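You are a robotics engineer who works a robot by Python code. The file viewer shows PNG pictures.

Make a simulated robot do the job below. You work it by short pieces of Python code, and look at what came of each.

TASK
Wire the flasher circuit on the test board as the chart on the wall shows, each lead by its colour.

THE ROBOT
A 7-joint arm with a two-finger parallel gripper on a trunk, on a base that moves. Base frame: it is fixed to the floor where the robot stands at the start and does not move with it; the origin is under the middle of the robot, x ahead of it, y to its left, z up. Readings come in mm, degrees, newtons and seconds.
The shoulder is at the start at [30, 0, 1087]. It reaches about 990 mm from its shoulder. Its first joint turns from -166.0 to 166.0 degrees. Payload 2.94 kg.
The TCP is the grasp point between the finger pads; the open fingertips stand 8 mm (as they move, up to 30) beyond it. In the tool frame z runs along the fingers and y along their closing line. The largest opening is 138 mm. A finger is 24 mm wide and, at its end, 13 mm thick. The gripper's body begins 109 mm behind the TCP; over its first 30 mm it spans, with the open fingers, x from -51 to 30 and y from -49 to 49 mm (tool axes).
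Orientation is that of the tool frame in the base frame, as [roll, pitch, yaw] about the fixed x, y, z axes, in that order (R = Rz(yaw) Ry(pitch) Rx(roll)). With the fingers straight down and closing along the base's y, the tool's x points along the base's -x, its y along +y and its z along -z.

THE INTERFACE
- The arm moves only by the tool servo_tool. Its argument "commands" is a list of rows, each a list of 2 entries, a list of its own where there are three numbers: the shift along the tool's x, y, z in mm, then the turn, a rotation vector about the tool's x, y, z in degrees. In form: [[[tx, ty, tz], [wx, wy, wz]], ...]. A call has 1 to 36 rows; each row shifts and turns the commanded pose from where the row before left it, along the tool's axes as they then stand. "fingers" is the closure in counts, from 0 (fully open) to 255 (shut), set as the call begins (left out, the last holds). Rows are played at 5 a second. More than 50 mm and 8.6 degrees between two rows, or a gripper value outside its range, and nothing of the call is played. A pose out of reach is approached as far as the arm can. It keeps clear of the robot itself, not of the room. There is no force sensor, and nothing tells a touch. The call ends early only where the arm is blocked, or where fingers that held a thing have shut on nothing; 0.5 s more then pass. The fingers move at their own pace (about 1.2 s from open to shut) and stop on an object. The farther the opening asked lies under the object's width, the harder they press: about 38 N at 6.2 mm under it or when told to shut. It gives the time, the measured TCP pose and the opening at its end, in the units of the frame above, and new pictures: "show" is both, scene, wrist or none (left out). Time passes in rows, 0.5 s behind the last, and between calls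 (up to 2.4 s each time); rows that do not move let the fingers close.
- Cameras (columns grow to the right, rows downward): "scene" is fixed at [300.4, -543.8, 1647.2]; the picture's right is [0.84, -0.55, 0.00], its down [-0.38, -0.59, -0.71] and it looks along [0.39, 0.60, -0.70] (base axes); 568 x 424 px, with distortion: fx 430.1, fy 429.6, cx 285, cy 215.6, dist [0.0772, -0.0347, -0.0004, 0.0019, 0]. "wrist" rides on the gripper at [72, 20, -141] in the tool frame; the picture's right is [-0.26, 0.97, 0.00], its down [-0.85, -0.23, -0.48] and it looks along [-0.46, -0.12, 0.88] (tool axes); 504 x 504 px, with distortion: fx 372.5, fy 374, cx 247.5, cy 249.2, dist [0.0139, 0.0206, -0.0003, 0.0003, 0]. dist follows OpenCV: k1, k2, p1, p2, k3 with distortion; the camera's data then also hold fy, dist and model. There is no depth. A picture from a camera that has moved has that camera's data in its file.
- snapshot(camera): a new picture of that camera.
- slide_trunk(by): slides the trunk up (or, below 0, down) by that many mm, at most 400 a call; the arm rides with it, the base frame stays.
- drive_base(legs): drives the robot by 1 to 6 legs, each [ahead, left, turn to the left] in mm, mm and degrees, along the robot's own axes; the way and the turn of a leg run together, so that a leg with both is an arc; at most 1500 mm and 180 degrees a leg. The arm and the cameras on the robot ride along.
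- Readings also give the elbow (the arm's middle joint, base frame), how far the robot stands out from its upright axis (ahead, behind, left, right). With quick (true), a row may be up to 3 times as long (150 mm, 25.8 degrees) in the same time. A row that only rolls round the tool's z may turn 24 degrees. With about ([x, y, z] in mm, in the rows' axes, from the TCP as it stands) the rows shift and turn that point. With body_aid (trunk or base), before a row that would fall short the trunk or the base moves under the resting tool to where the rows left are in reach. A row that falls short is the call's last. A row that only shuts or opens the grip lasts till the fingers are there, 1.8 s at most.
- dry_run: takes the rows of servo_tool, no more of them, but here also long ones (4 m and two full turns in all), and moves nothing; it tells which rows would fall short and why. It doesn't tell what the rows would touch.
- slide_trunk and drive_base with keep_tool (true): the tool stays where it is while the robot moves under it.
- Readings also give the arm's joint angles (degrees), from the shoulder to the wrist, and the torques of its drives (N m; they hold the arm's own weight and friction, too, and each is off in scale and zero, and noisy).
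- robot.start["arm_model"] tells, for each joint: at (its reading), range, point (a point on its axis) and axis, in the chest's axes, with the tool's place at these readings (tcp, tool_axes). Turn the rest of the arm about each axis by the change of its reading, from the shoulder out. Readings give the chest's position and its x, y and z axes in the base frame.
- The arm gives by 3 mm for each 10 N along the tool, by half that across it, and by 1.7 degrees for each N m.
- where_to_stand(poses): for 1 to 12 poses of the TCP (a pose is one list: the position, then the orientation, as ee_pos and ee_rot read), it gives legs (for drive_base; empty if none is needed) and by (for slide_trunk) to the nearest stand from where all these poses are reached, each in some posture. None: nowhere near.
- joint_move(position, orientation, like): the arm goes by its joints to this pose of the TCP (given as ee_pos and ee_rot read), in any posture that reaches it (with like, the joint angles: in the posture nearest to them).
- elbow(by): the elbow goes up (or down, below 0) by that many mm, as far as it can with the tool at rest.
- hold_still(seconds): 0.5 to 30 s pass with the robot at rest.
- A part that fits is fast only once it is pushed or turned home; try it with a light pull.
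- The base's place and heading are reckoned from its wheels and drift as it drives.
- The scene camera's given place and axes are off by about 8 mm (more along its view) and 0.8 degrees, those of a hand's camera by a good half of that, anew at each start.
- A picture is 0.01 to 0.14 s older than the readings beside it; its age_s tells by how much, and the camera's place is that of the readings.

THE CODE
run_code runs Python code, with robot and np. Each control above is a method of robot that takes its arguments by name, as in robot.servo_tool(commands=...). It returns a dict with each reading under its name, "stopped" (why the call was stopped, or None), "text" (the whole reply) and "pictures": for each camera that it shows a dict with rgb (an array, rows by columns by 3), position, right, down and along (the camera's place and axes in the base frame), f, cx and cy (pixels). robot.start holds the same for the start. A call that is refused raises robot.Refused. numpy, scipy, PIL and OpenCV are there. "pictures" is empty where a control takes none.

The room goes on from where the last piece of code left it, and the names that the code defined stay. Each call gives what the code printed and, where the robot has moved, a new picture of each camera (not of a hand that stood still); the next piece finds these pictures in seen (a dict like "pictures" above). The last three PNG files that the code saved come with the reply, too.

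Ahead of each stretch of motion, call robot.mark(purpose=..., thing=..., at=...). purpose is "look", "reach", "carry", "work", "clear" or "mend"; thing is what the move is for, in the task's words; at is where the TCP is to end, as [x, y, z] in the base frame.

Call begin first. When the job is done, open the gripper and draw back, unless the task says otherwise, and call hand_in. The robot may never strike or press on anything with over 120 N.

Request:
begin()

```text
The code runs in /workdir/runs/start0.
time_s: 0.0
ee_pos: [382.9, 203.0, 1166.2]
ee_rot: [180.0, 0.0, 180.0]
width: 138.0
joint angles: [-25.6, 3.3, 4.5, 93.3, -0.3, 83.4, 30.1]
joint torques: [0.32, -13.36, 0.02, -9.07, -0.22, -0.08, -0.1]
elbow: [76.9, 26.5, 1445.1]
trunk travel left (down, up): [-307.0, 147.0]
robot x, y, heading: [1.6, 3.1, -0.1]
stands out: [433.0, 283.0, 295.0, 283.0]
chest position: [0.7, -0.4, 1086.5]
chest axes: [[1.0, 0.0, 0.0], [0.0, 1.0, 0.0], [0.0, 0.0, 1.0]]
at 0 s; pictures: scene, wrist
```

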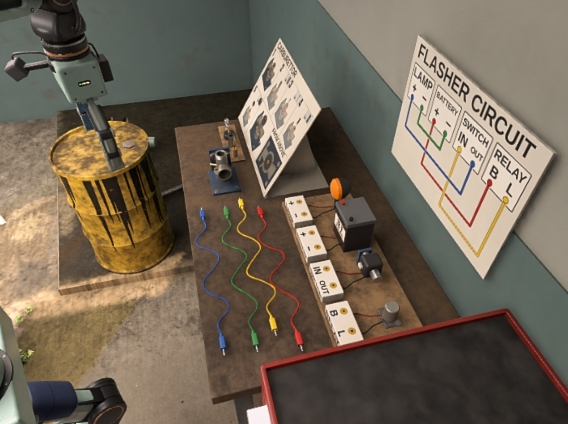

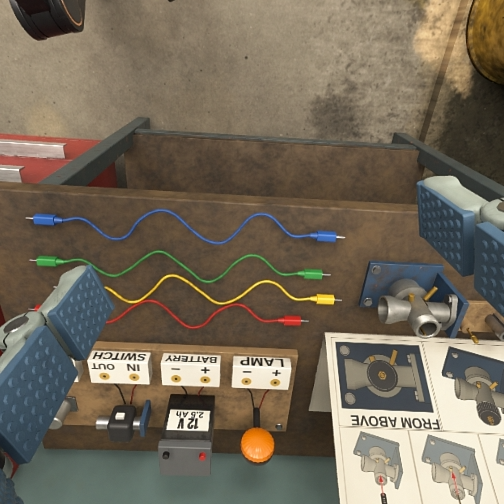

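```python
from PIL import Image
import cv2
print(robot.start.keys())
print(robot.start['arm_model'])
for k,p in robot.start['pictures'].items():
    print(k,{a:b for a,b in p.items() if a!='rgb'})
S0=robot.start['pictures']['scene']; W0=robot.start['pictures']['wrist']
def crop(p,box,sc,name):
    rgb=p['rgb'] if isinstance(p,dict) else p
    im=Image.fromarray(np.asarray(rgb).astype(np.uint8)).crop(box)
    im=im.resize((im.width*sc,im.height*sc),Image.BICUBIC); im.save(name)
crop(S0,(380,20,568,290),5,'a.png')
crop(S0,(180,170,420,380),5,'b.png')
crop(W0,(0,180,380,504),3,'c.png')
```

```text
dict_keys(['stopped', 'text', 'time_s', 'ee_pos', 'ee_rot', 'width', 'joint angles', 'joint torques', 'elbow', 'trunk travel left (down, up)', 'robot x, y, heading', 'stands out', 'chest position', 'chest axes', 'pictures', 'arm_model'])
{'at': [-25.57, 3.26, 4.53, 93.32, -0.26, 83.43, 30.11], 'range': [[-164.0, 164.0], [-84.0, 118.0], [-147.0, 147.0], [2.0, 147.0], [-164.0, 164.0], [-115.0, 115.0], [-172.0, 172.0]], 'point': [[30.0, 0.0, -140.0], [30.0, 0.0, 0.0], [35.5, 2.7, 107.8], [78.0, 26.0, 357.5], [177.7, 83.6, 378.6], [382.2, 202.3, 351.4], [382.2, 202.3, 281.4]], 'axis': [[0.0, 0.0, -1.0], [-0.4316, 0.9021, 0.0], [0.0513, 0.0245, 0.9984], [-0.5013, 0.8652, 0.0045], [0.8593, 0.4985, -0.1145], [-0.5018, 0.865, 0.0], [-0.0001, 0.0, -1.0]], 'slides': [False, False, False, False, False, False, False], 'tcp': [382.2, 202.3, 79.4], 'tool_axes': [[-1.0, 0.0, 0.0001], [0.0, 1.0, 0.0], [-0.0001, 0.0, -1.0]]}
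scene {'position': array([ 300.4, -543.8, 1647.2]), 'right': array([ 0.8368, -0.5475,  0.    ]), 'down': array([-0.3849, -0.5882, -0.7112]), 'along': array([ 0.3894,  0.5951, -0.703 ]), 'f': 430.1, 'cx': 285.0, 'cy': 215.6, 'fy': 429.6, 'dist': array([ 0.0772, -0.0347, -0.0004,  0.0019,  0.    ]), 'model': 'radial', 'age_s': 0.086}
wrist {'position': array([ 310.4,  221.2, 1307. ]), 'right': array([ 2.619e-01,  9.651e-01, -9.000e-04]), 'down': array([ 0.8485, -0.2299,  0.4765]), 'along': array([ 0.4597, -0.1256, -0.8791]), 'f': 372.5, 'cx': 247.5, 'cy': 249.2, 'fy': 374.0, 'dist': array([ 0.0139,  0.0206, -0.0003,  0.0003,  0.    ]), 'model': 'radial', 'age_s': 0.076}
at 0 s; pictures: a.png, b.png, c.png
```

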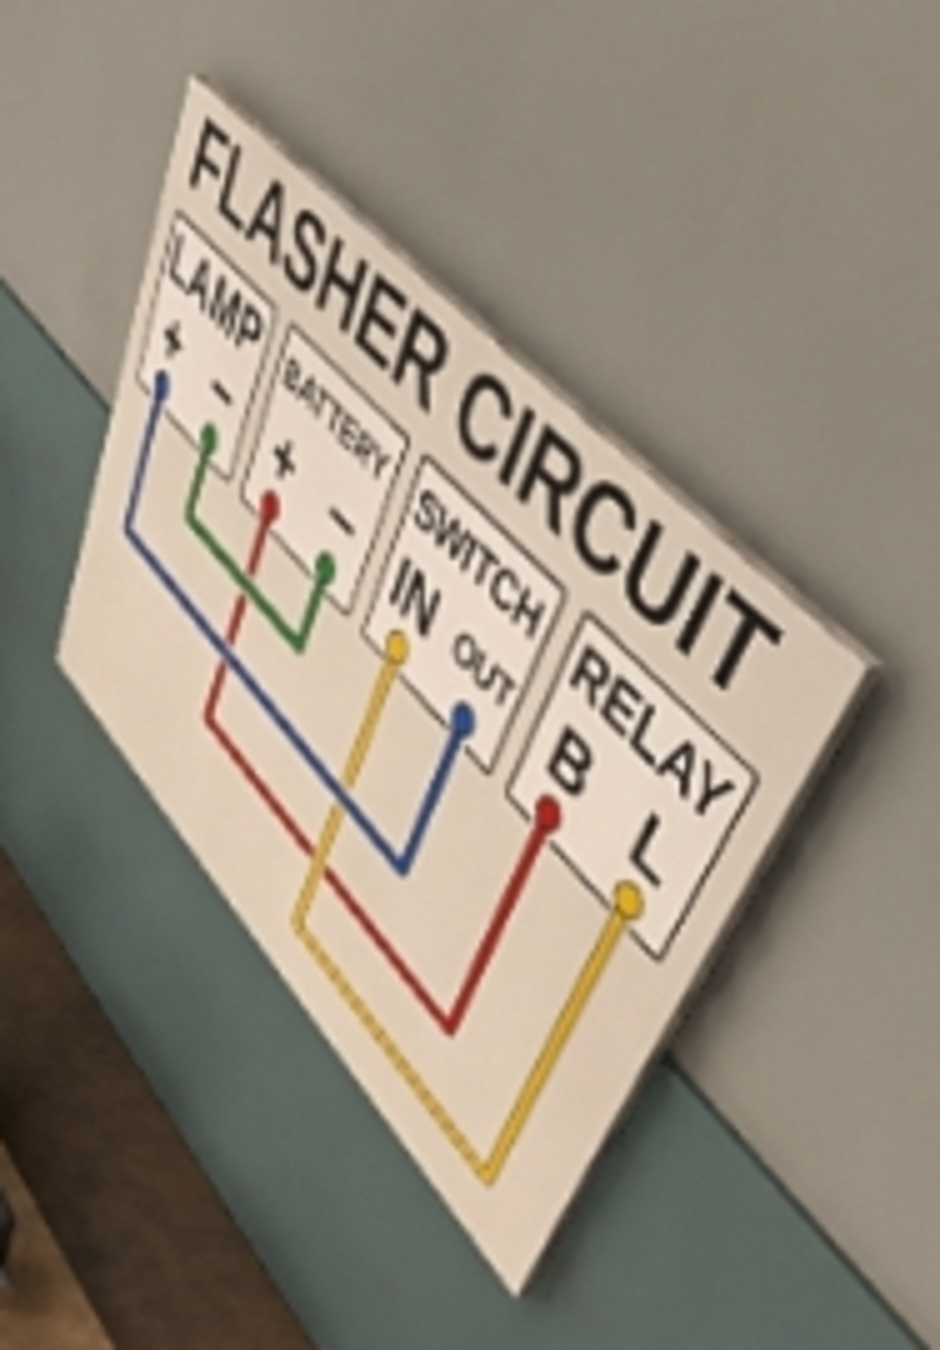

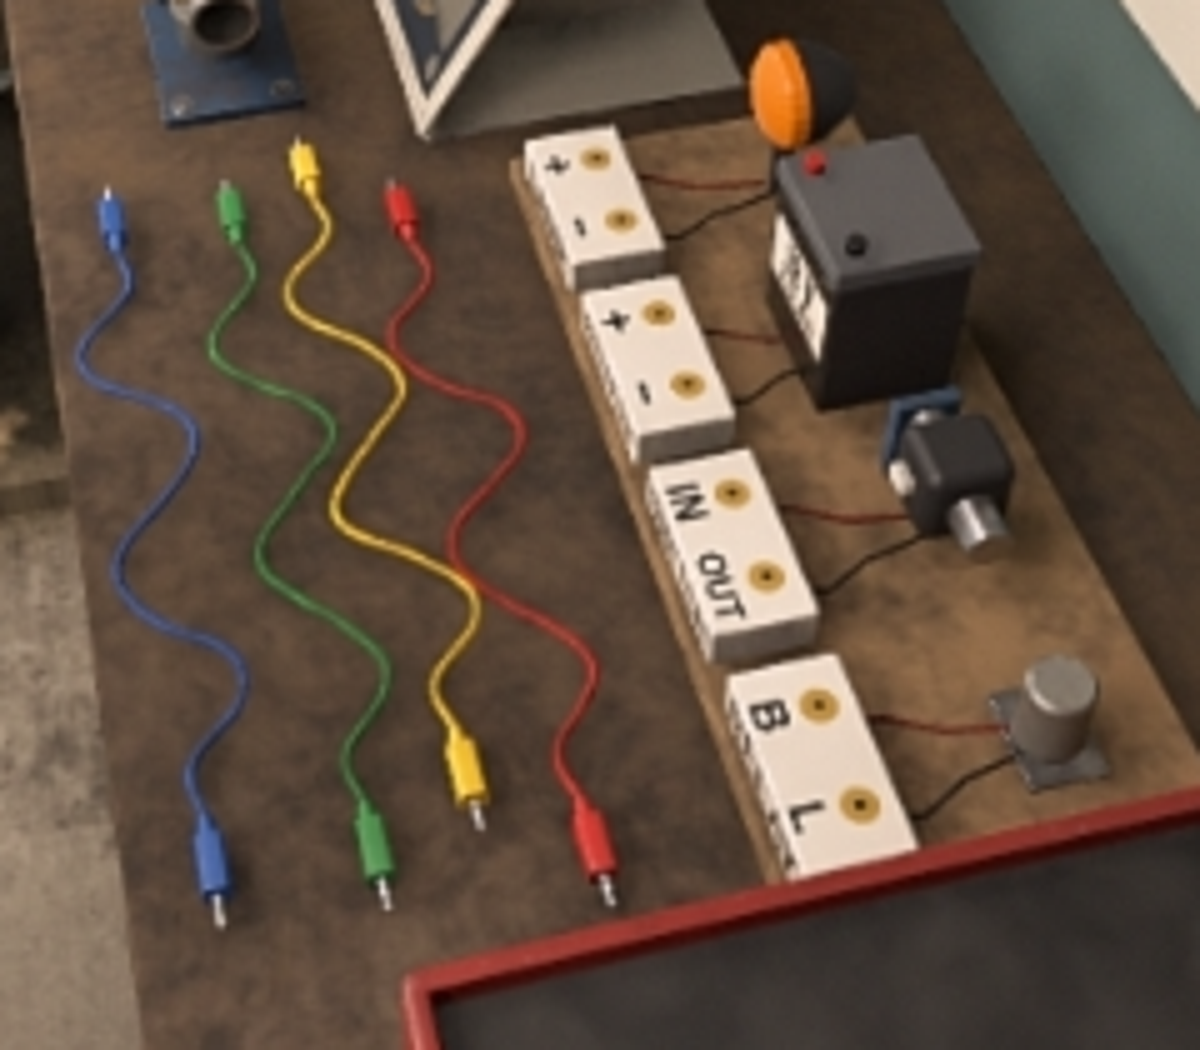

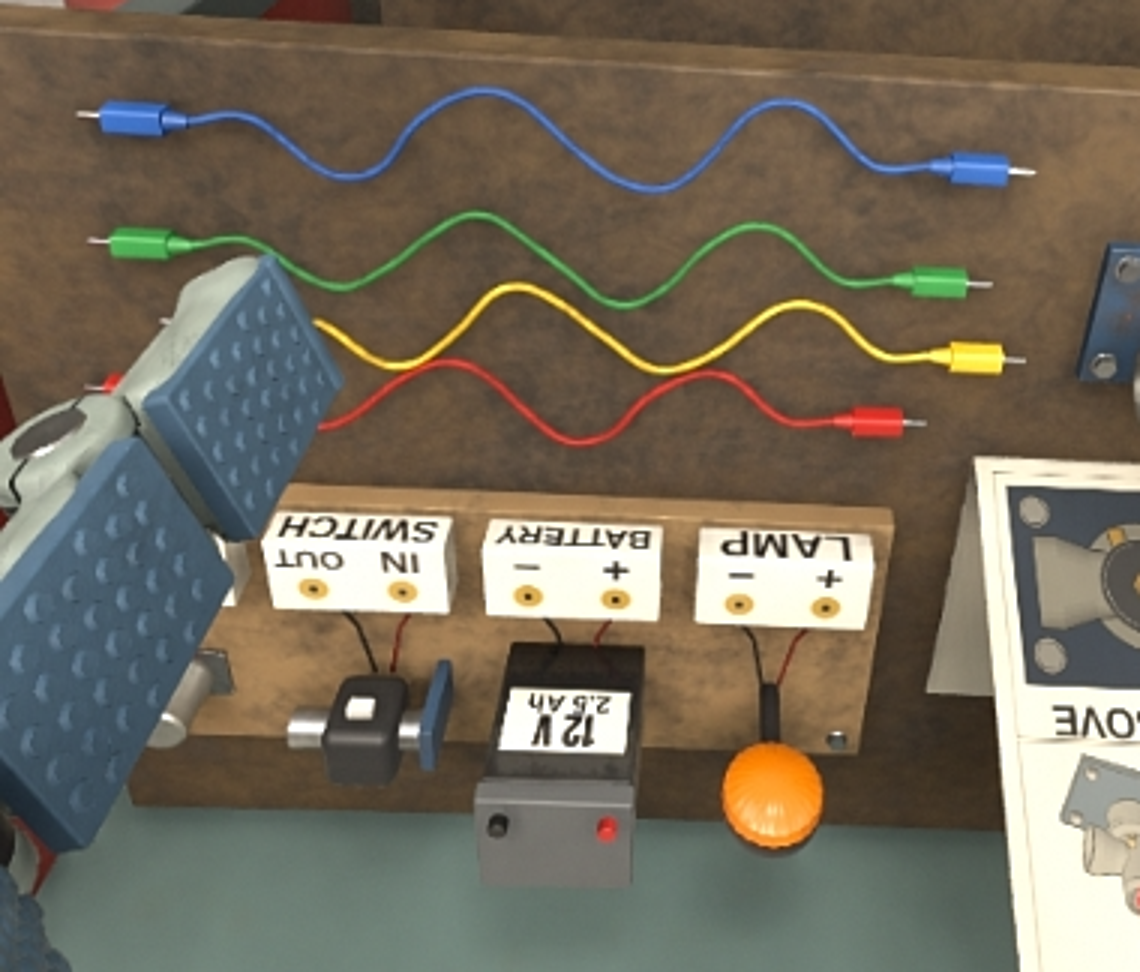

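```python
from scipy.spatial.transform import Rotation as Rot
from scipy.optimize import least_squares
np.set_printoptions(precision=2,suppress=True,linewidth=150)
def KD(p): return np.array([[p['f'],0,p['cx']],[0,p.get('fy',p['f']),p['cy']],[0,0,1.]]), np.asarray(p['dist'],float)
def RC(p):
    R=np.array([p['right'],p['down'],p['along']],float).T
    u,s,vt=np.linalg.svd(R); return u@vt
def ray(p,uv):
    K,D=KD(p); n=cv2.undistortPoints(np.array([[uv]],float),K,D)[0,0]
    d=RC(p)@np.array([n[0],n[1],1]); return np.array(p['position'],float), d/np.linalg.norm(d)
def proj(p,X):
    K,D=KD(p); X=np.atleast_2d(np.array(X,float)); c=(X-p['position'])@RC(p)
    return cv2.projectPoints(c,np.zeros(3),np.zeros(3),K,D)[0][:,0].squeeze()
def onz(p,uv,z):
    o,d=ray(p,uv); return o+d*(z-o[2])/d[2]
def tri(*obs):
    A=np.zeros((3,3));b=np.zeros(3);rs=[ray(p,uv) for p,uv in obs]
    for o,d in rs:
        M=np.eye(3)-np.outer(d,d);A+=M;b+=M@o
    X=np.linalg.solve(A,b)
    return X,[round(float(np.linalg.norm(np.cross(X-o,d))),1) for o,d in rs]
sb=lambda x,y:(180+(x+.5)/5-.5,170+(y+.5)/5-.5)
wc=lambda x,y:((x+.5)/3-.5,180+(y+.5)/3-.5)
pts={'L+':((596,158),(825,607)),'L-':((621,219),(738,603)),'B+':((659,313),(615,599)),'B-':((688,384),(528,596)),'IN':((732,492),(402,592)),'OUT':((766,576),(313,588)),
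'bl_l':((111,215),(980,169)),'gr_l':((231,207),(939,283)),'ye_l':((304,166),(975,357)),'re_l':((401,207),(877,422)),'bl_r':((213,866),(133,118)),'gr_r':((375,848),(140,243))}
for k,(a,b) in pts.items(): print(k,*tri((S0,sb(*a)),(W0,wc(*b))))
Image.fromarray(S0['rgb']).resize((568*2,424*2),Image.BICUBIC).save('a.png')
Image.fromarray(W0['rgb']).resize((1008,1008),Image.BICUBIC).save('b.png')
```

```text
L+ [789.46 137.47 871.63] [0.9, 0.9]
L- [773.98  92.24 871.7 ] [0.9, 0.9]
B+ [752.48  28.25 871.63] [0.1, 0.1]
B- [737.44 -16.71 871.48] [0.3, 0.3]
IN [715.36 -80.73 872.31] [0.6, 0.6]
OUT [ 700.03 -125.84  871.83] [0.8, 0.8]
bl_l [563.69 266.49 843.45] [2.1, 2.1]
gr_l [620.12 236.97 843.29] [2.1, 2.1]
ye_l [670.22 246.69 840.58] [1.7, 1.7]
re_l [698.16 189.58 840.71] [1.7, 1.7]
bl_r [ 437.27 -100.1   840.46] [0.0, 0.0]
gr_r [ 496.39 -129.87  841.07] [0.0, 0.0]
at 0 s; pictures: a.png, b.png
```

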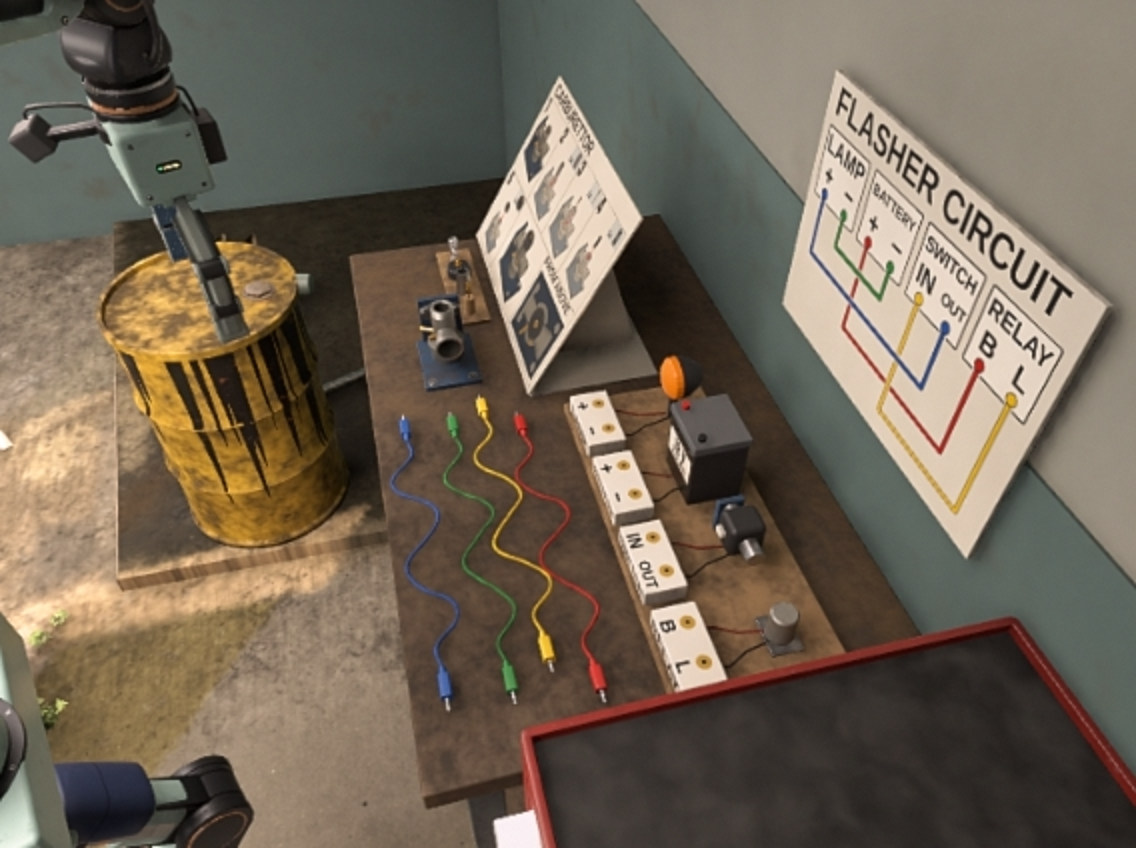

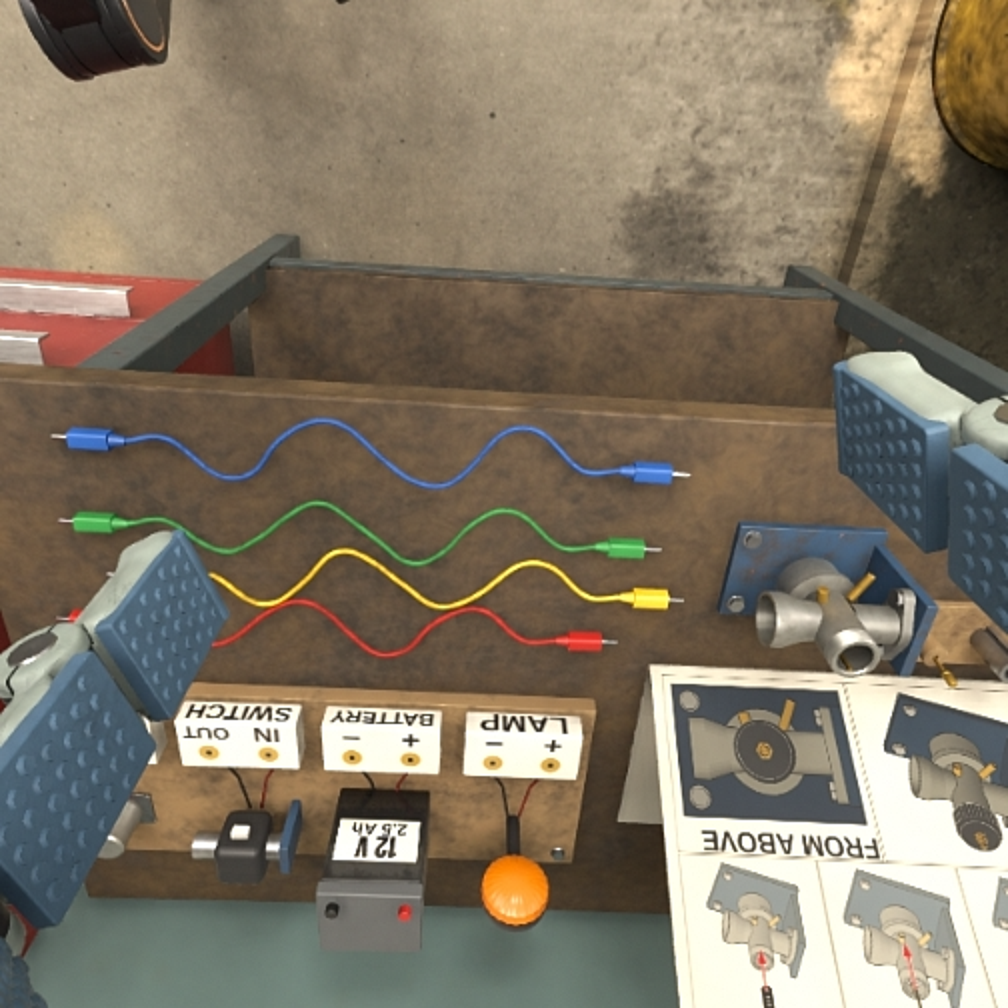

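```python
th=np.radians(-18.76); U=np.array([np.cos(th),np.sin(th),0]); V=np.array([-np.sin(th),np.cos(th),0]); Z=np.array([0,0,1.])
B=np.array([U,V,Z])
uv=lambda X: B@np.array(X,float)
xy=lambda *a: B.T@np.array(a if len(a)==3 else a[0],float)
for k,(a,b) in pts.items(): print(k,uv(tri((S0,sb(*a)),(W0,wc(*b)))[0]))
print('RB',uv(onz(S0,sb(818,705),872)),'RL',uv(onz(S0,sb(860,805),872)))
print('ye_r',uv(onz(S0,sb(466,772),841)),'re_r',uv(onz(S0,sb(594,845),841)))
print('table corner',uv(onz(S0,(213,398),834)), uv(onz(S0,(175,128),834)), uv(onz(W0,(45,449),834)))
for z in (1000,1050,1100,1150,1200): print('cab',z,uv(onz(S0,(262,366),z)),uv(onz(S0,(507,310),z)))
print('easel low corner',uv(tri((S0,(265,197)),(W0,(325,332)))[0]))
for z in (1000,1050,1100):print('easel top',uv(onz(S0,(321,108),z)))
print('lamp',uv(tri((S0,sb(785,95)),(W0,wc(772,797)))[0]))
print('batt +',uv(tri((S0,sb(814,162)),(W0,wc(607,830)))[0]))
print('carb',uv(tri((S0,(221,155)),(W0,(427,328)))[0]))
print('switch',uv(tri((S0,sb(900,478)),(W0,wc(360,708)))[0]))
crop(W0,(270,220,350,335),10,'a.png')
crop(W0,(15,200,95,280),10,'b.png')
print(robot.start['text'])
```

```text
L+ [703.31 384.06 871.63]
L- [703.2  336.26 871.7 ]
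B+ [703.41 268.75 871.63]
B- [703.64 221.35 871.48]
IN [703.32 153.63 872.31]
OUT [703.31 105.98 871.83]
bl_l [448.04 433.62 843.45]
gr_l [510.97 423.82 843.29]
ye_l [555.27 449.13 840.58]
re_l [600.1  404.04 840.71]
bl_r [446.23  45.85 840.46]
gr_r [511.78  36.67 841.07]
RB [701.95  37.6  872.  ] RL [702.16 -10.26 872.  ]
ye_r [556.09  61.57 841.  ] re_r [599.36  15.58 841.  ]
table corner [413.43 -57.03 834.  ] [410.8  876.36 834.  ] [955.19 -50.52 834.  ]
cab 1000 [ 503.54 -101.03 1000.  ] [ 934.32 -103.43 1000.  ]
cab 1050 [ 500.12 -125.54 1050.  ] [ 897.62 -127.75 1050.  ]
cab 1100 [ 496.71 -150.05 1100.  ] [ 860.93 -152.08 1100.  ]
cab 1150 [ 493.29 -174.56 1150.  ] [ 824.23 -176.4  1150.  ]
cab 1200 [ 489.88 -199.07 1200.  ] [ 787.54 -200.73 1200.  ]
easel low corner [627.16 462.84 833.26]
easel top [ 830.31  612.49 1000.  ]
easel top [ 801.65  532.85 1050.  ]
easel top [ 772.99  453.22 1100.  ]
lamp [797.04 360.07 917.71]
batt + [778.03 273.5  952.29]
carb [528.7  561.28 928.24]
switch [773.17 129.89 890.46]
time_s: 0.0
ee_pos: [382.9, 203.0, 1166.2]
ee_rot: [180.0, 0.0, 180.0]
width: 138.0
joint angles: [-25.6, 3.3, 4.5, 93.3, -0.3, 83.4, 30.1]
joint torques: [0.32, -13.36, 0.02, -9.07, -0.22, -0.08, -0.1]
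elbow: [76.9, 26.5, 1445.1]
trunk travel left (down, up): [-307.0, 147.0]
robot x, y, heading: [1.6, 3.1, -0.1]
stands out: [433.0, 283.0, 295.0, 283.0]
chest position: [0.7, -0.4, 1086.5]
chest axes: [[1.0, 0.0, 0.0], [0.0, 1.0, 0.0], [0.0, 0.0, 1.0]]
at 0 s; pictures: a.png, b.png
```

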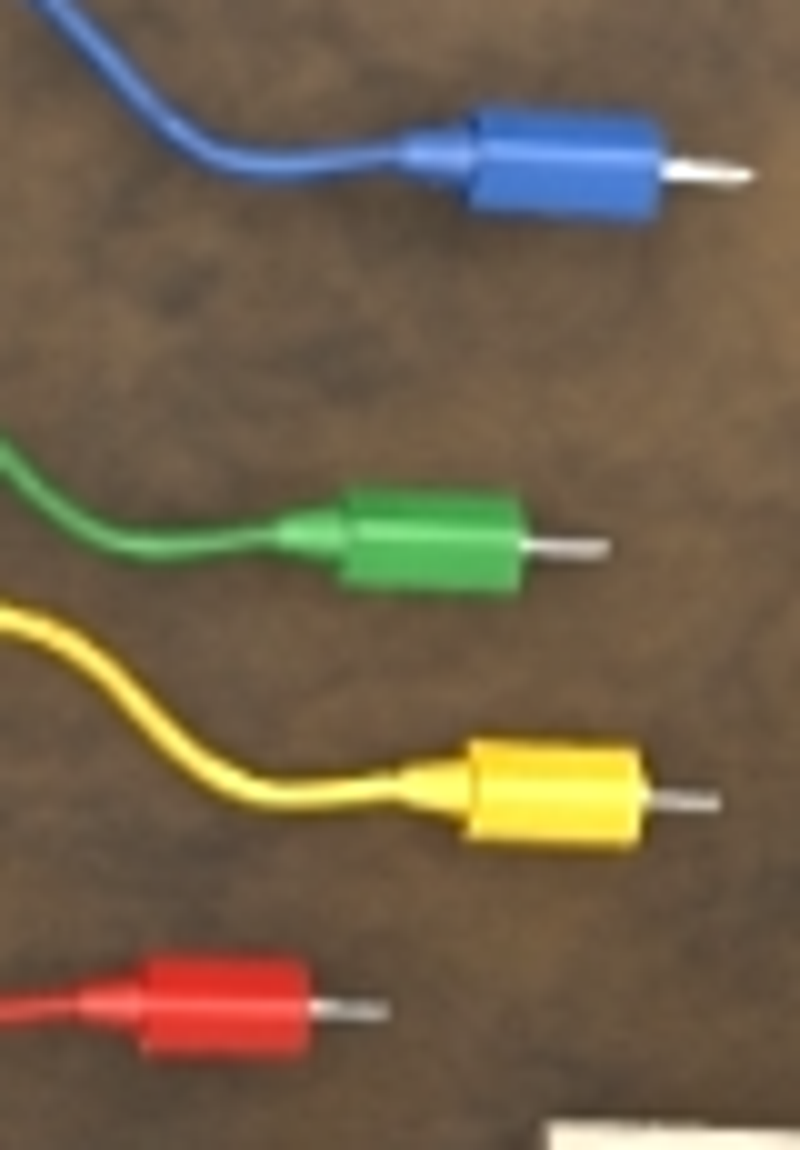

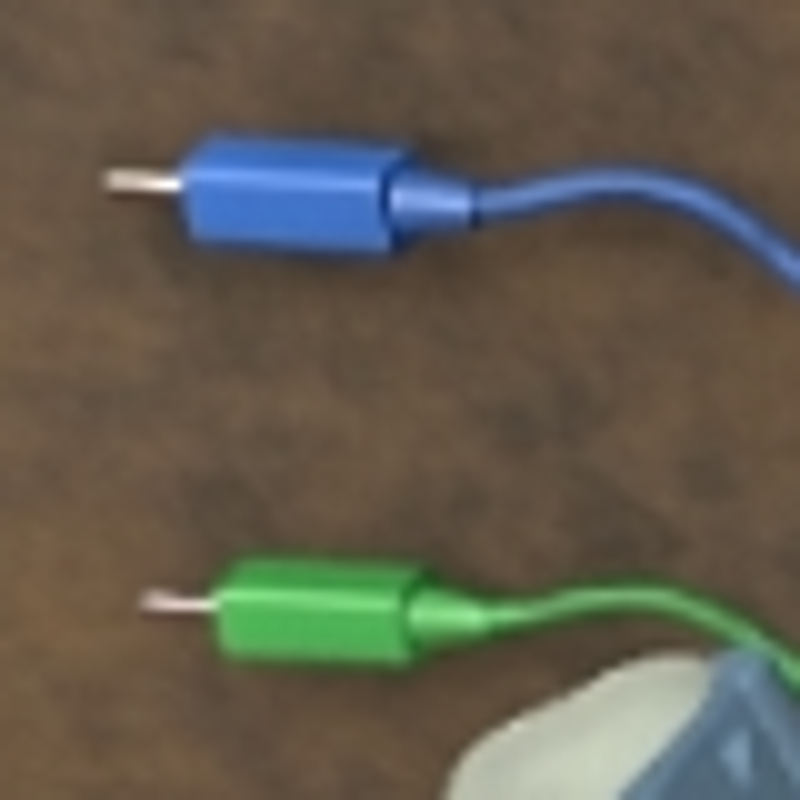

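```python
from scipy.spatial.transform import Slerp
from scipy.interpolate import PchipInterpolator
A=np.radians(55)
def Rgrasp(p,a=A):
    p=np.array(p,float);p[2]=0;p/=np.linalg.norm(p)
    z=np.sin(a)*p-np.cos(a)*Z; x=np.cos(a)*p+np.sin(a)*Z
    return np.array([x,np.cross(z,x),z]).T
def Rins(h=None,a=A):
    h=-U if h is None else h
    z=-np.sin(a)*Z-np.cos(a)*h; x=-np.cos(a)*Z+np.sin(a)*h
    return np.array([x,np.cross(z,x),z]).T
def meas(r): return np.array(r['ee_pos'],float),Rot.from_euler('xyz',r['ee_rot'],degrees=True).as_matrix()
CMD=meas(robot.start)
def rows_of(poses,start):
    p,R=start;out=[]
    for q,Q in poses:
        out.append([[float(v) for v in R.T@(q-p)],[float(v) for v in Rot.from_matrix(R.T@Q).as_rotvec(degrees=True)]]);p,R=q,Q
    return out
CORN=np.array([-12,0,30.])   # low corner of the nearly shut fingertips, tool frame
def tcp_for(pt_tool,X,R): return np.array(X)-R@pt_tool
PIN0=np.array([8.9,0,52.])
def G(u,v,s,dz=0): R=Rgrasp(s*V); return tcp_for(CORN,xy(u,v-4*s,836+dz),R),R
def I(v,dz=0): R=Rins(); return tcp_for(PIN0,xy(703,v,872+dz),R),R
for seq in ([G(600,404,1,80),G(600,404,1),G(600,404,1,60),I(269,30),I(269,-13),I(269,70),G(599,16,-1,60),G(599,16,-1),G(599,16,-1,60),I(-10,30),I(-10,-13)],
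            [G(448,434,1,80),G(448,434,1),G(448,434,1,60),I(384,30),I(384,-13),I(384,70),G(446,46,-1,60),G(446,46,-1),G(446,46,-1,60),I(106,30),I(106,-13)]):
    r=robot.dry_run(commands=rows_of(seq,CMD)); print(r['text']); print(r.keys())
```

```text
every row is in reach
dict_keys(['stopped', 'text', 'every row is in reach', 'pictures'])
every row is in reach
dict_keys(['stopped', 'text', 'every row is in reach', 'pictures'])
at 0 s; pictures: scene, wrist
```

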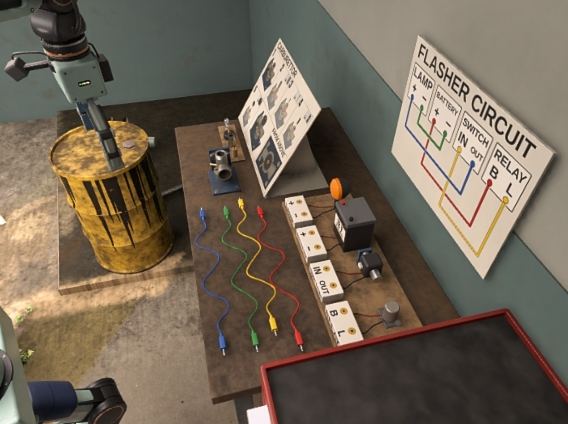

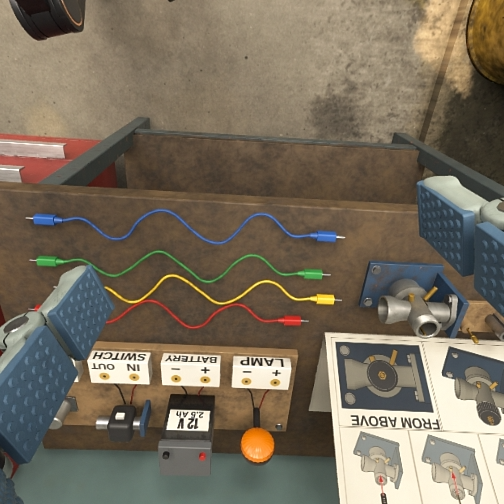

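```python
LOG=[dict(tag='start',r=robot.start,cmd=CMD,w=W0,s=S0)]
def plan(wps,ref=np.zeros(3),step=40.,rot=7.5,start=None,nmin=1):
    """smooth path of the tool point ref through the waypoints; returns poses"""
    P=[start or CMD]+list(wps)
    pts_=np.array([p+R@ref for p,R in P]); Rs=Rot.from_matrix([R for p,R in P])
    d=[max(np.linalg.norm(pts_[i+1]-pts_[i])/step,np.degrees((Rs[i].inv()*Rs[i+1]).magnitude())/rot,1e-3) for i in range(len(P)-1)]
    t=np.r_[0,np.cumsum(d)]
    f=PchipInterpolator(t,pts_@B.T); sl=Slerp(t,Rs)
    n=max(nmin,int(np.ceil(t[-1])))
    while True:
        w=np.ones(n)
        if n>=4: w[0]=w[-1]=.5
        s=np.clip(np.cumsum(w)/w.sum()*t[-1],0,t[-1])
        poses=[(f(x)@B-sl(x).as_matrix()@ref,sl(x).as_matrix()) for x in s]
        rw=rows_of(poses,P[0])
        if all(np.linalg.norm(a)<=min(49,step*1.2) and np.linalg.norm(b)<=8.4 for a,b in rw): return poses
        n+=1
def play(poses,fingers=None,tag='',show='both'):
    global CMD
    kw={} if fingers is None else dict(fingers=int(fingers))
    r=robot.servo_tool(commands=rows_of(poses,CMD),show=show,**kw)
    CMD=poses[-1]; p,R=meas(r)
    LOG.append(dict(tag=tag,r=r,cmd=CMD,w=r['pictures'].get('wrist'),s=r['pictures'].get('scene')))
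    print(len(LOG)-1,tag,'stop',r['stopped'],'uv',uv(p),'err',uv(p-CMD[0]),'rerr',uv(Rot.from_matrix(R@CMD[1].T).as_rotvec(degrees=True)),'w',r['width'],'q',r['joint angles'],'chest',r['chest position'])
    return r
g=G(600,404,1,60)
poses=plan([g],CORN); print(len(poses))
robot.mark(purpose='reach',thing='red lead, left plug',at=[float(x) for x in G(600,404,1)[0]])
k=int(len(poses)*.55)
r=play(poses[:k],fingers=190,tag='way')
if not r['stopped']: r=play(poses[k:],tag='hover red l')
crop(LOG[-2]['w'],(0,0,504,504),2,'a.png');crop(LOG[-1]['w'],(0,0,504,504),2,'b.png')
```

```text
16
1 way stop None uv [ 451.84  350.64 1047.7 ] err [-0.45 -0.63  0.45] rerr [-0.04  0.05  0.17] w 35.6 q [-7.9, 28.8, -3.7, 84.1, 33.9, 73.8, 43.6] chest [0.4, -0.3, 1086.6]
2 hover red l stop None uv [600.52 380.86 922.8 ] err [ 0.52 -1.45 -0.24] rerr [ 0.1   0.11 -0.08] w 35.6 q [4.6, 51.7, 0.6, 79.4, 69.2, 57.7, 59.7] chest [0.6, -0.4, 1086.6]
at 4 s; pictures: scene, wrist, a.png, b.png
```

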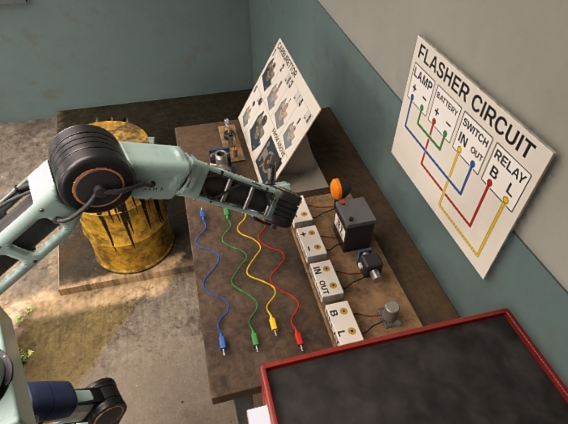

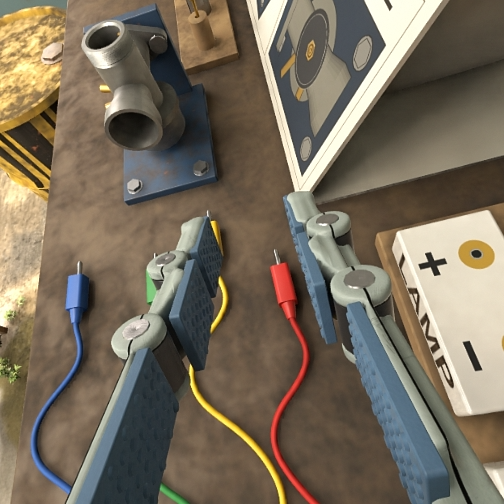

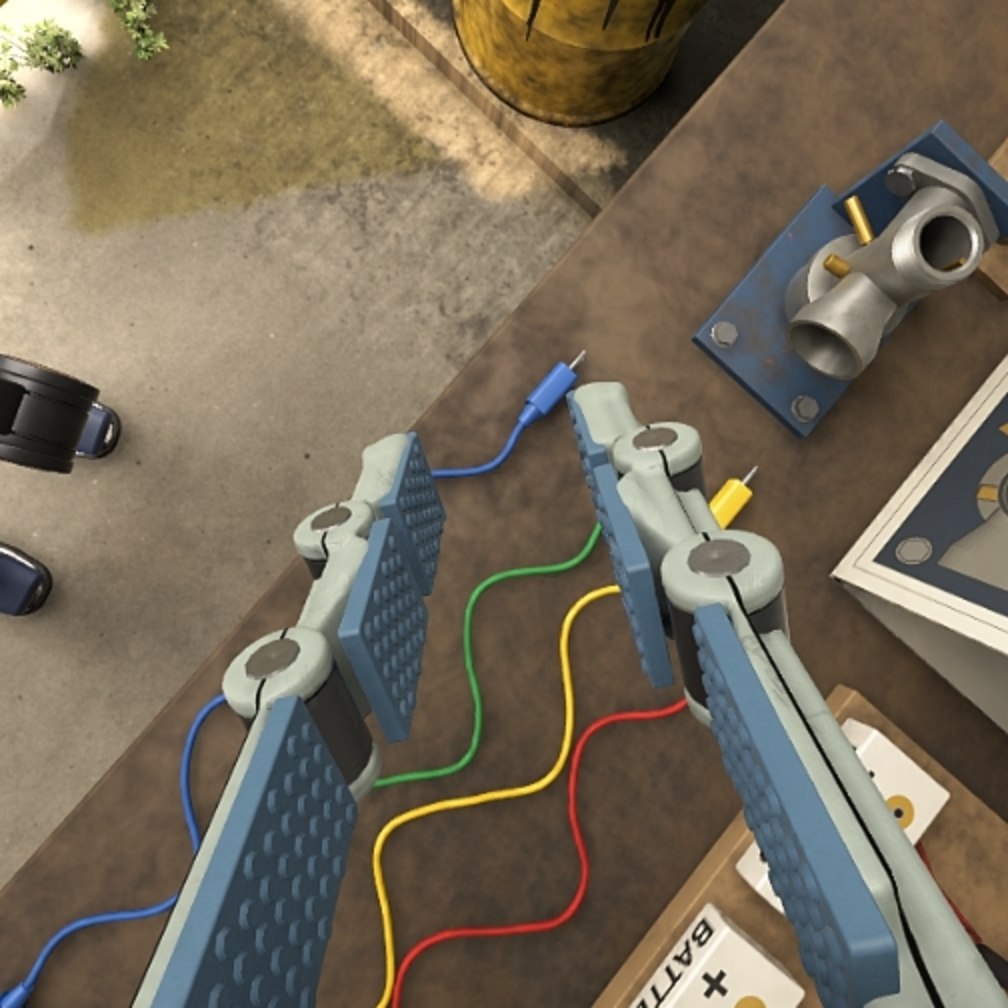

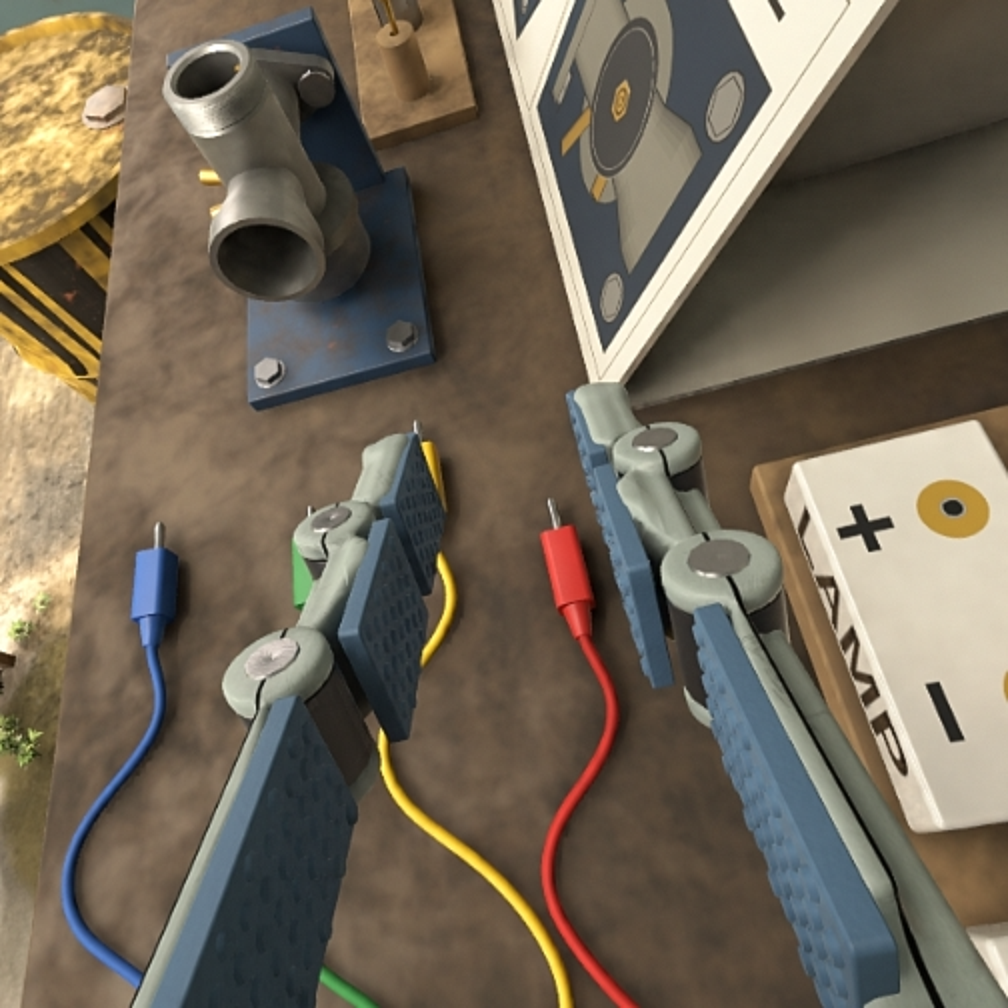

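```python
from PIL import ImageDraw
def zoom(p,box,sc,name=None,marks=(),lines=(),grid=10):
    rgb=p['rgb'] if isinstance(p,dict) else p
    box=[int(b) for b in box]
    im=Image.fromarray(np.asarray(rgb).astype(np.uint8)).crop(box); im=im.resize((im.width*sc,im.height*sc),Image.BICUBIC)
    d=ImageDraw.Draw(im); T=lambda q:((q[0]-box[0]+.5)*sc,(q[1]-box[1]+.5)*sc)
    if grid:
        for x in range(-(-box[0]//grid)*grid,box[2],grid): X=T((x,0))[0]; d.line([(X,0),(X,8)],fill='cyan'); d.text((X+2,8),str(x),fill='cyan')
        for y in range(-(-box[1]//grid)*grid,box[3],grid): Y=T((0,y))[1]; d.line([(0,Y),(8,Y)],fill='cyan'); d.text((10,Y-5),str(y),fill='cyan')
    for q in marks: X,Y=T(q); d.line([(X-5,Y),(X+5,Y)],fill='magenta'); d.line([(X,Y-5),(X,Y+5)],fill='magenta')
    for a,b in lines: d.line([T(a),T(b)],fill='cyan')
    if name: im.save(name)
    return im
W1,W2=LOG[1]['w'],LOG[2]['w']
zoom(W2,(160,180,360,380),6,'a.png')
zoom(W0,(20,250,130,380),8,'b.png')
zoom(W0,(400,160,504,300),8,'c.png')
for L in LOG:
    p,R=meas(L['r']); w=L['w']; print(R.T@(w['position']-p), Rot.from_matrix(R.T@RC(w)).as_rotvec(degrees=True), '| cmd', L['cmd'][1].T@(w['position']-L['cmd'][0]),Rot.from_matrix(L['cmd'][1].T@RC(w)).as_rotvec(degrees=True))
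```

```text
[  72.5   18.2 -140.8] [-19.88 -26.09 102.73] | cmd [  72.5   18.2 -140.8] [-19.88 -26.09 102.73]
[  71.25   19.48 -140.19] [-19.8  -26.   102.84] | cmd [  71.44   19.01 -140.77] [-19.68 -26.05 102.7 ]
[  72.5    18.33 -140.49] [-19.73 -26.01 102.71] | cmd [  71.18   19.02 -141.66] [-19.62 -25.97 102.86]
at 4 s; pictures: a.png, b.png, c.png
```

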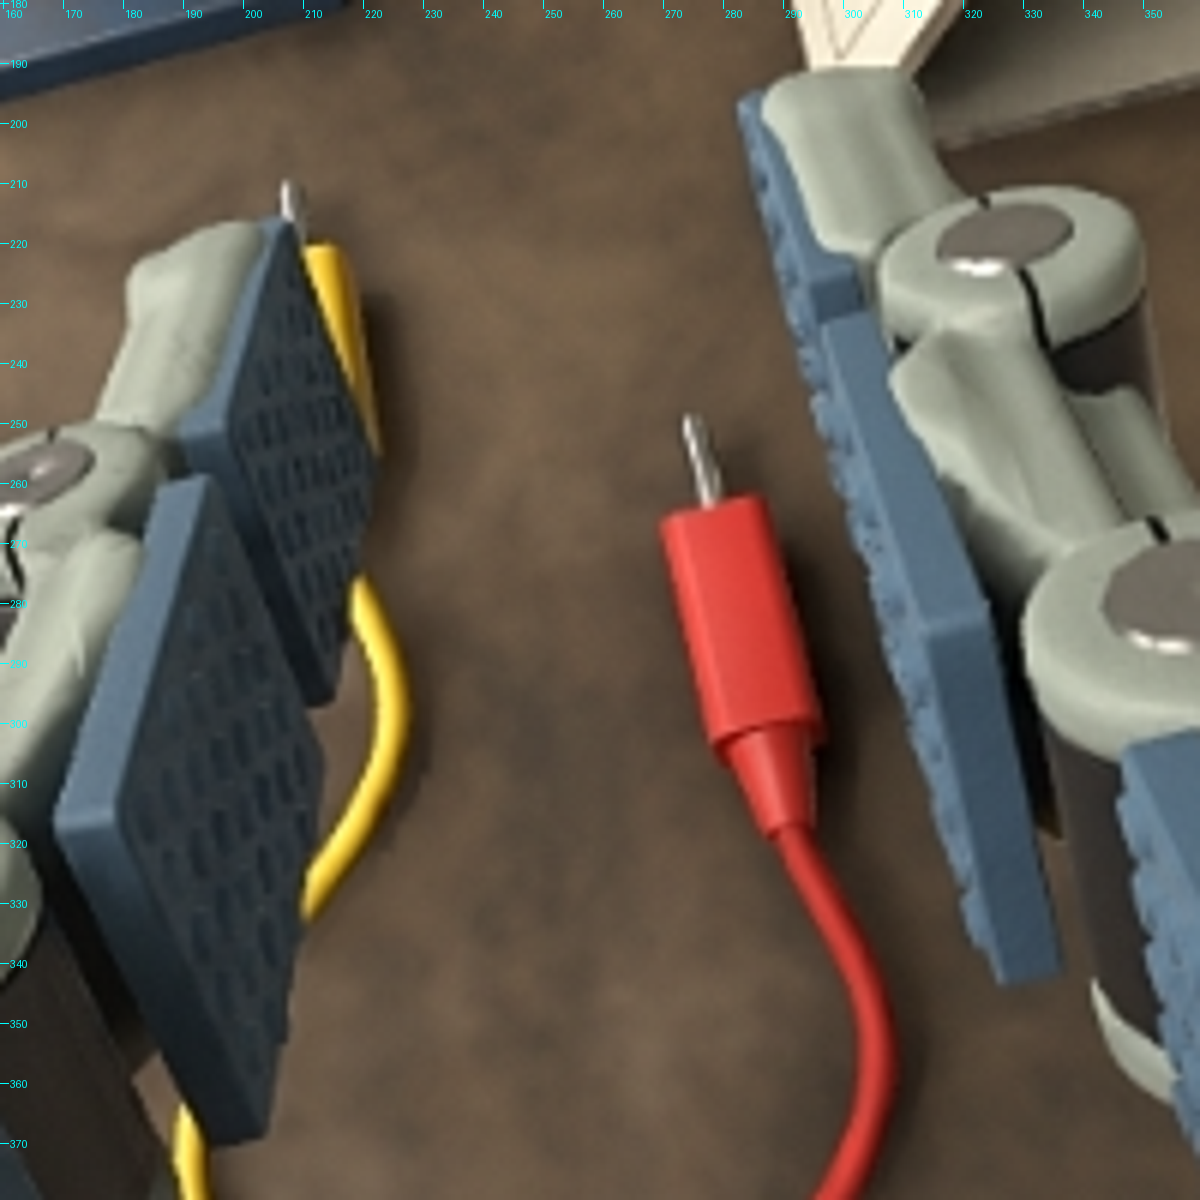

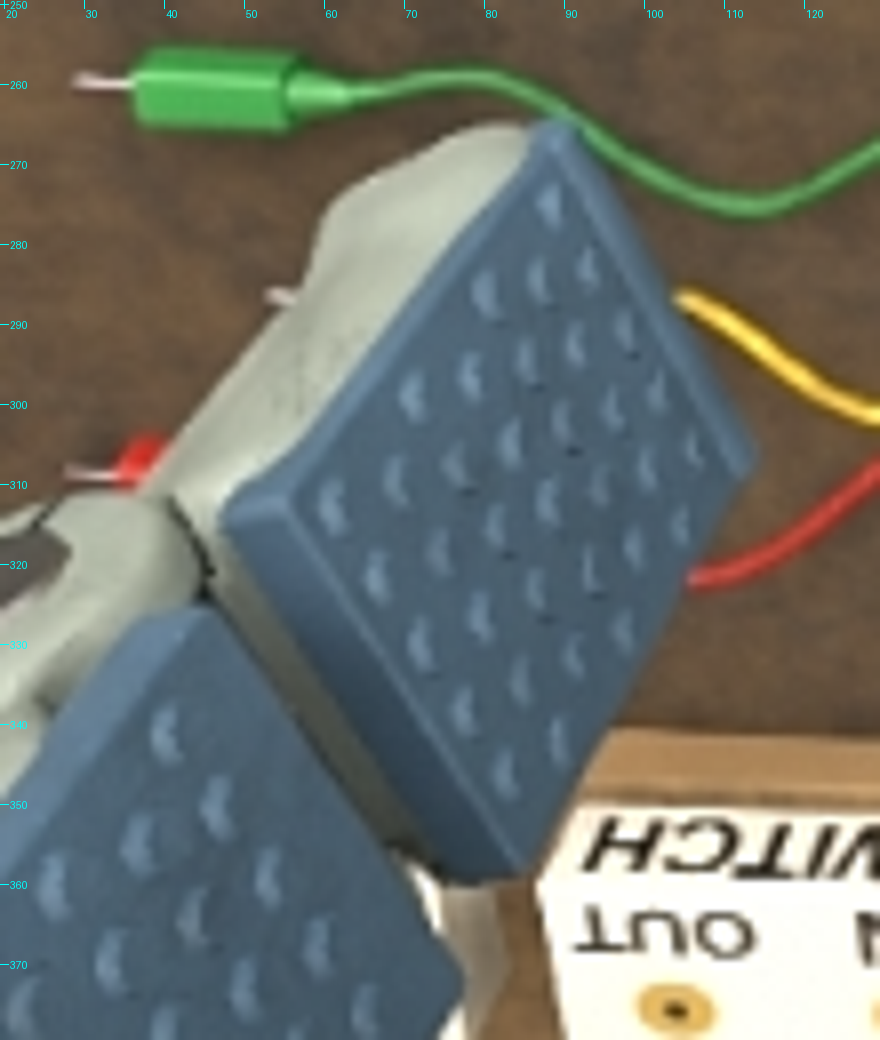

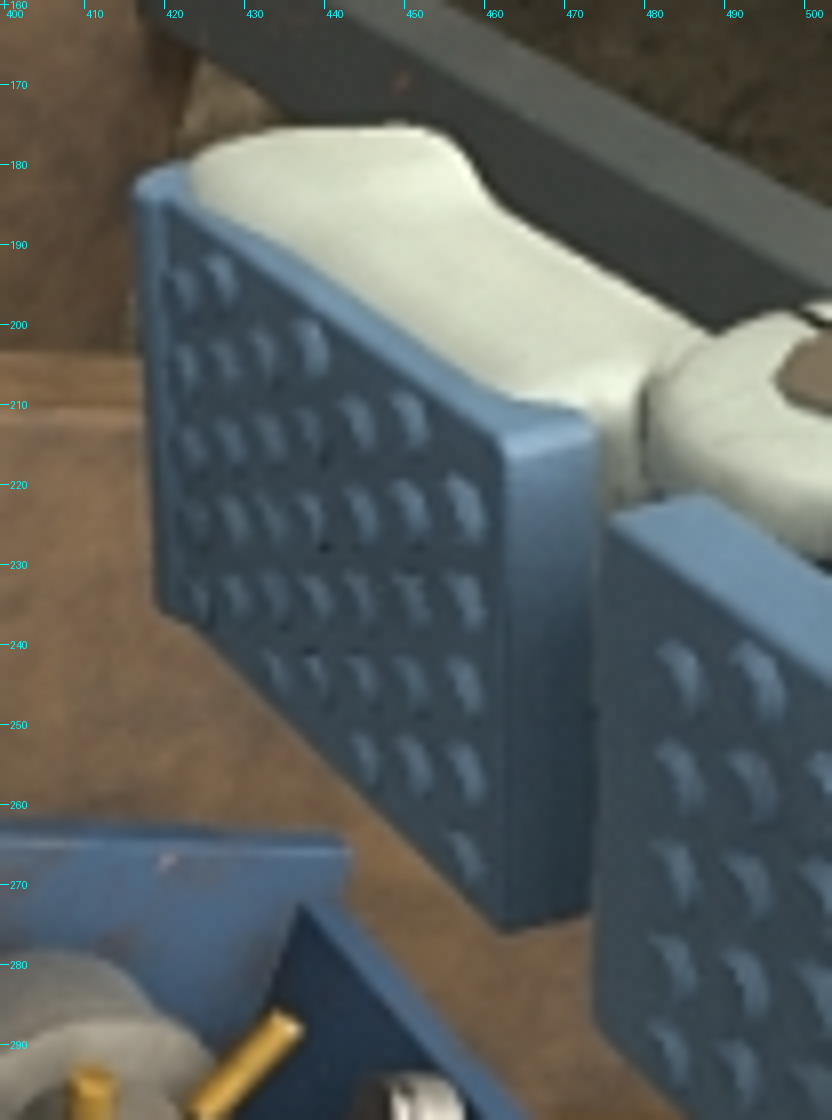

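```python
TC0=np.array([71.8,19.0,-140.7]); RC0=Rot.from_rotvec([-19.76,-26.03,102.76],degrees=True).as_matrix()
def camT(tc=TC0,Rc=RC0,p=np.zeros(3),R=np.eye(3)):
    M=R@Rc
    return dict(position=p+R@tc,right=M[:,0],down=M[:,1],along=M[:,2],f=W0['f'],fy=W0['fy'],cx=W0['cx'],cy=W0['cy'],dist=W0['dist'])
def ony(c,q,y): o,d=ray(c,q); return o+d*(y-o[1])/d[1]
FO={(-1,1,0):(90.5,264.8),(-1,-1,0):(114.2,307.3),(-1,1,1):(55,313),(-1,-1,1):(86,358.5),(1,1,0):(416.5,182.8),(1,-1,0):(419,236),(1,1,1):(462.3,215.5),(1,-1,1):(462,276)}
FN={(-1,1,0):(207.5,215.7),(-1,-1,0):(222.8,257.5),(-1,1,1):(196.5,252),(-1,-1,1):(215,296),(1,1,0):(282.5,196.3),(1,1,1):(295.5,226)}
c=camT()
for k,q in FO.items(): print(k,ony(c,q,k[0]*69))
for k,q in FN.items(): print(k,ony(c,q,k[0]*17.8))
def sheet(items,name,half=20,sc=8,cols=4):
    ims=[]
    for p,q,lab in items:
        x,y=int(round(q[0])),int(round(q[1]))
        im=zoom(p,(x-half,y-half,x+half,y+half),sc,marks=[q]); ImageDraw.Draw(im).text((40,im.height-14),lab+' %.1f %.1f'%tuple(q),fill='lime'); ims.append(im)
    w=ims[0].width; o=Image.new('RGB',(w*min(cols,len(ims)),w*(-(-len(ims)//cols))))
    for i,im in enumerate(ims): o.paste(im,((i%cols)*w,(i//cols)*w))
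    o.save(name)
OBS={'bolt1':{0:(375.5,269),1:(361.5,166),2:(134,185)},'bolt2':{0:(367.3,301.7),1:(402.5,203.7),2:(200,166.3)},
'bltip':{0:(344.6,237),1:(292,175.3),2:(79.2,260.8)},'yetip':{0:(341.3,299.7),1:(378,232.8),2:(207.2,209.7)},'retip':{0:(308.2,320.7),2:(274.2,248.8)},
'L+':{0:(274.7,382),1:(448.3,406.3),2:(475.8,253.6)},'hex':{0:(344.2,347.5),1:(456,275),2:(305,148.5)},'plusL':{0:(276,372.7),2:(432,263.3)},'plusB':{0:(205,369.7),1:(357,491.3)},'hex2':{0:(349.8,397.3),2:(362.3,53)},'cen':{0:(382,374.6),2:(309.8,49.5)}}
items=[(LOG[i]['w'],q,k+str(i)) for k,d in OBS.items() for i,q in d.items()]
sheet(items[:15],'a.png',half=12,sc=10,cols=5);sheet(items[15:],'b.png',half=12,sc=10,cols=5)
```

```text
(-1, 1, 0) [  9.53 -69.    -0.95]
(-1, -1, 0) [-14.4  -69.    -0.64]
(-1, 1, 1) [  9.61 -69.   -34.42]
(-1, -1, 1) [-13.66 -69.   -33.68]
(1, 1, 0) [10.94 69.   -2.99]
(1, -1, 0) [-12.72  69.    -2.38]
(1, 1, 1) [ 12.25  69.   -37.36]
(1, -1, 1) [ -9.88  69.   -37.18]
(-1, 1, 0) [  9.54 -17.8   21.68]
(-1, -1, 0) [-14.83 -17.8   23.25]
(-1, 1, 1) [ 11.14 -17.8  -16.61]
(-1, -1, 1) [-11.54 -17.8  -14.38]
(1, 1, 0) [-78.02  17.8  250.84]
(1, 1, 1) [ 113.89   17.8  -227.92]
at 4 s; pictures: a.png, b.png
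```

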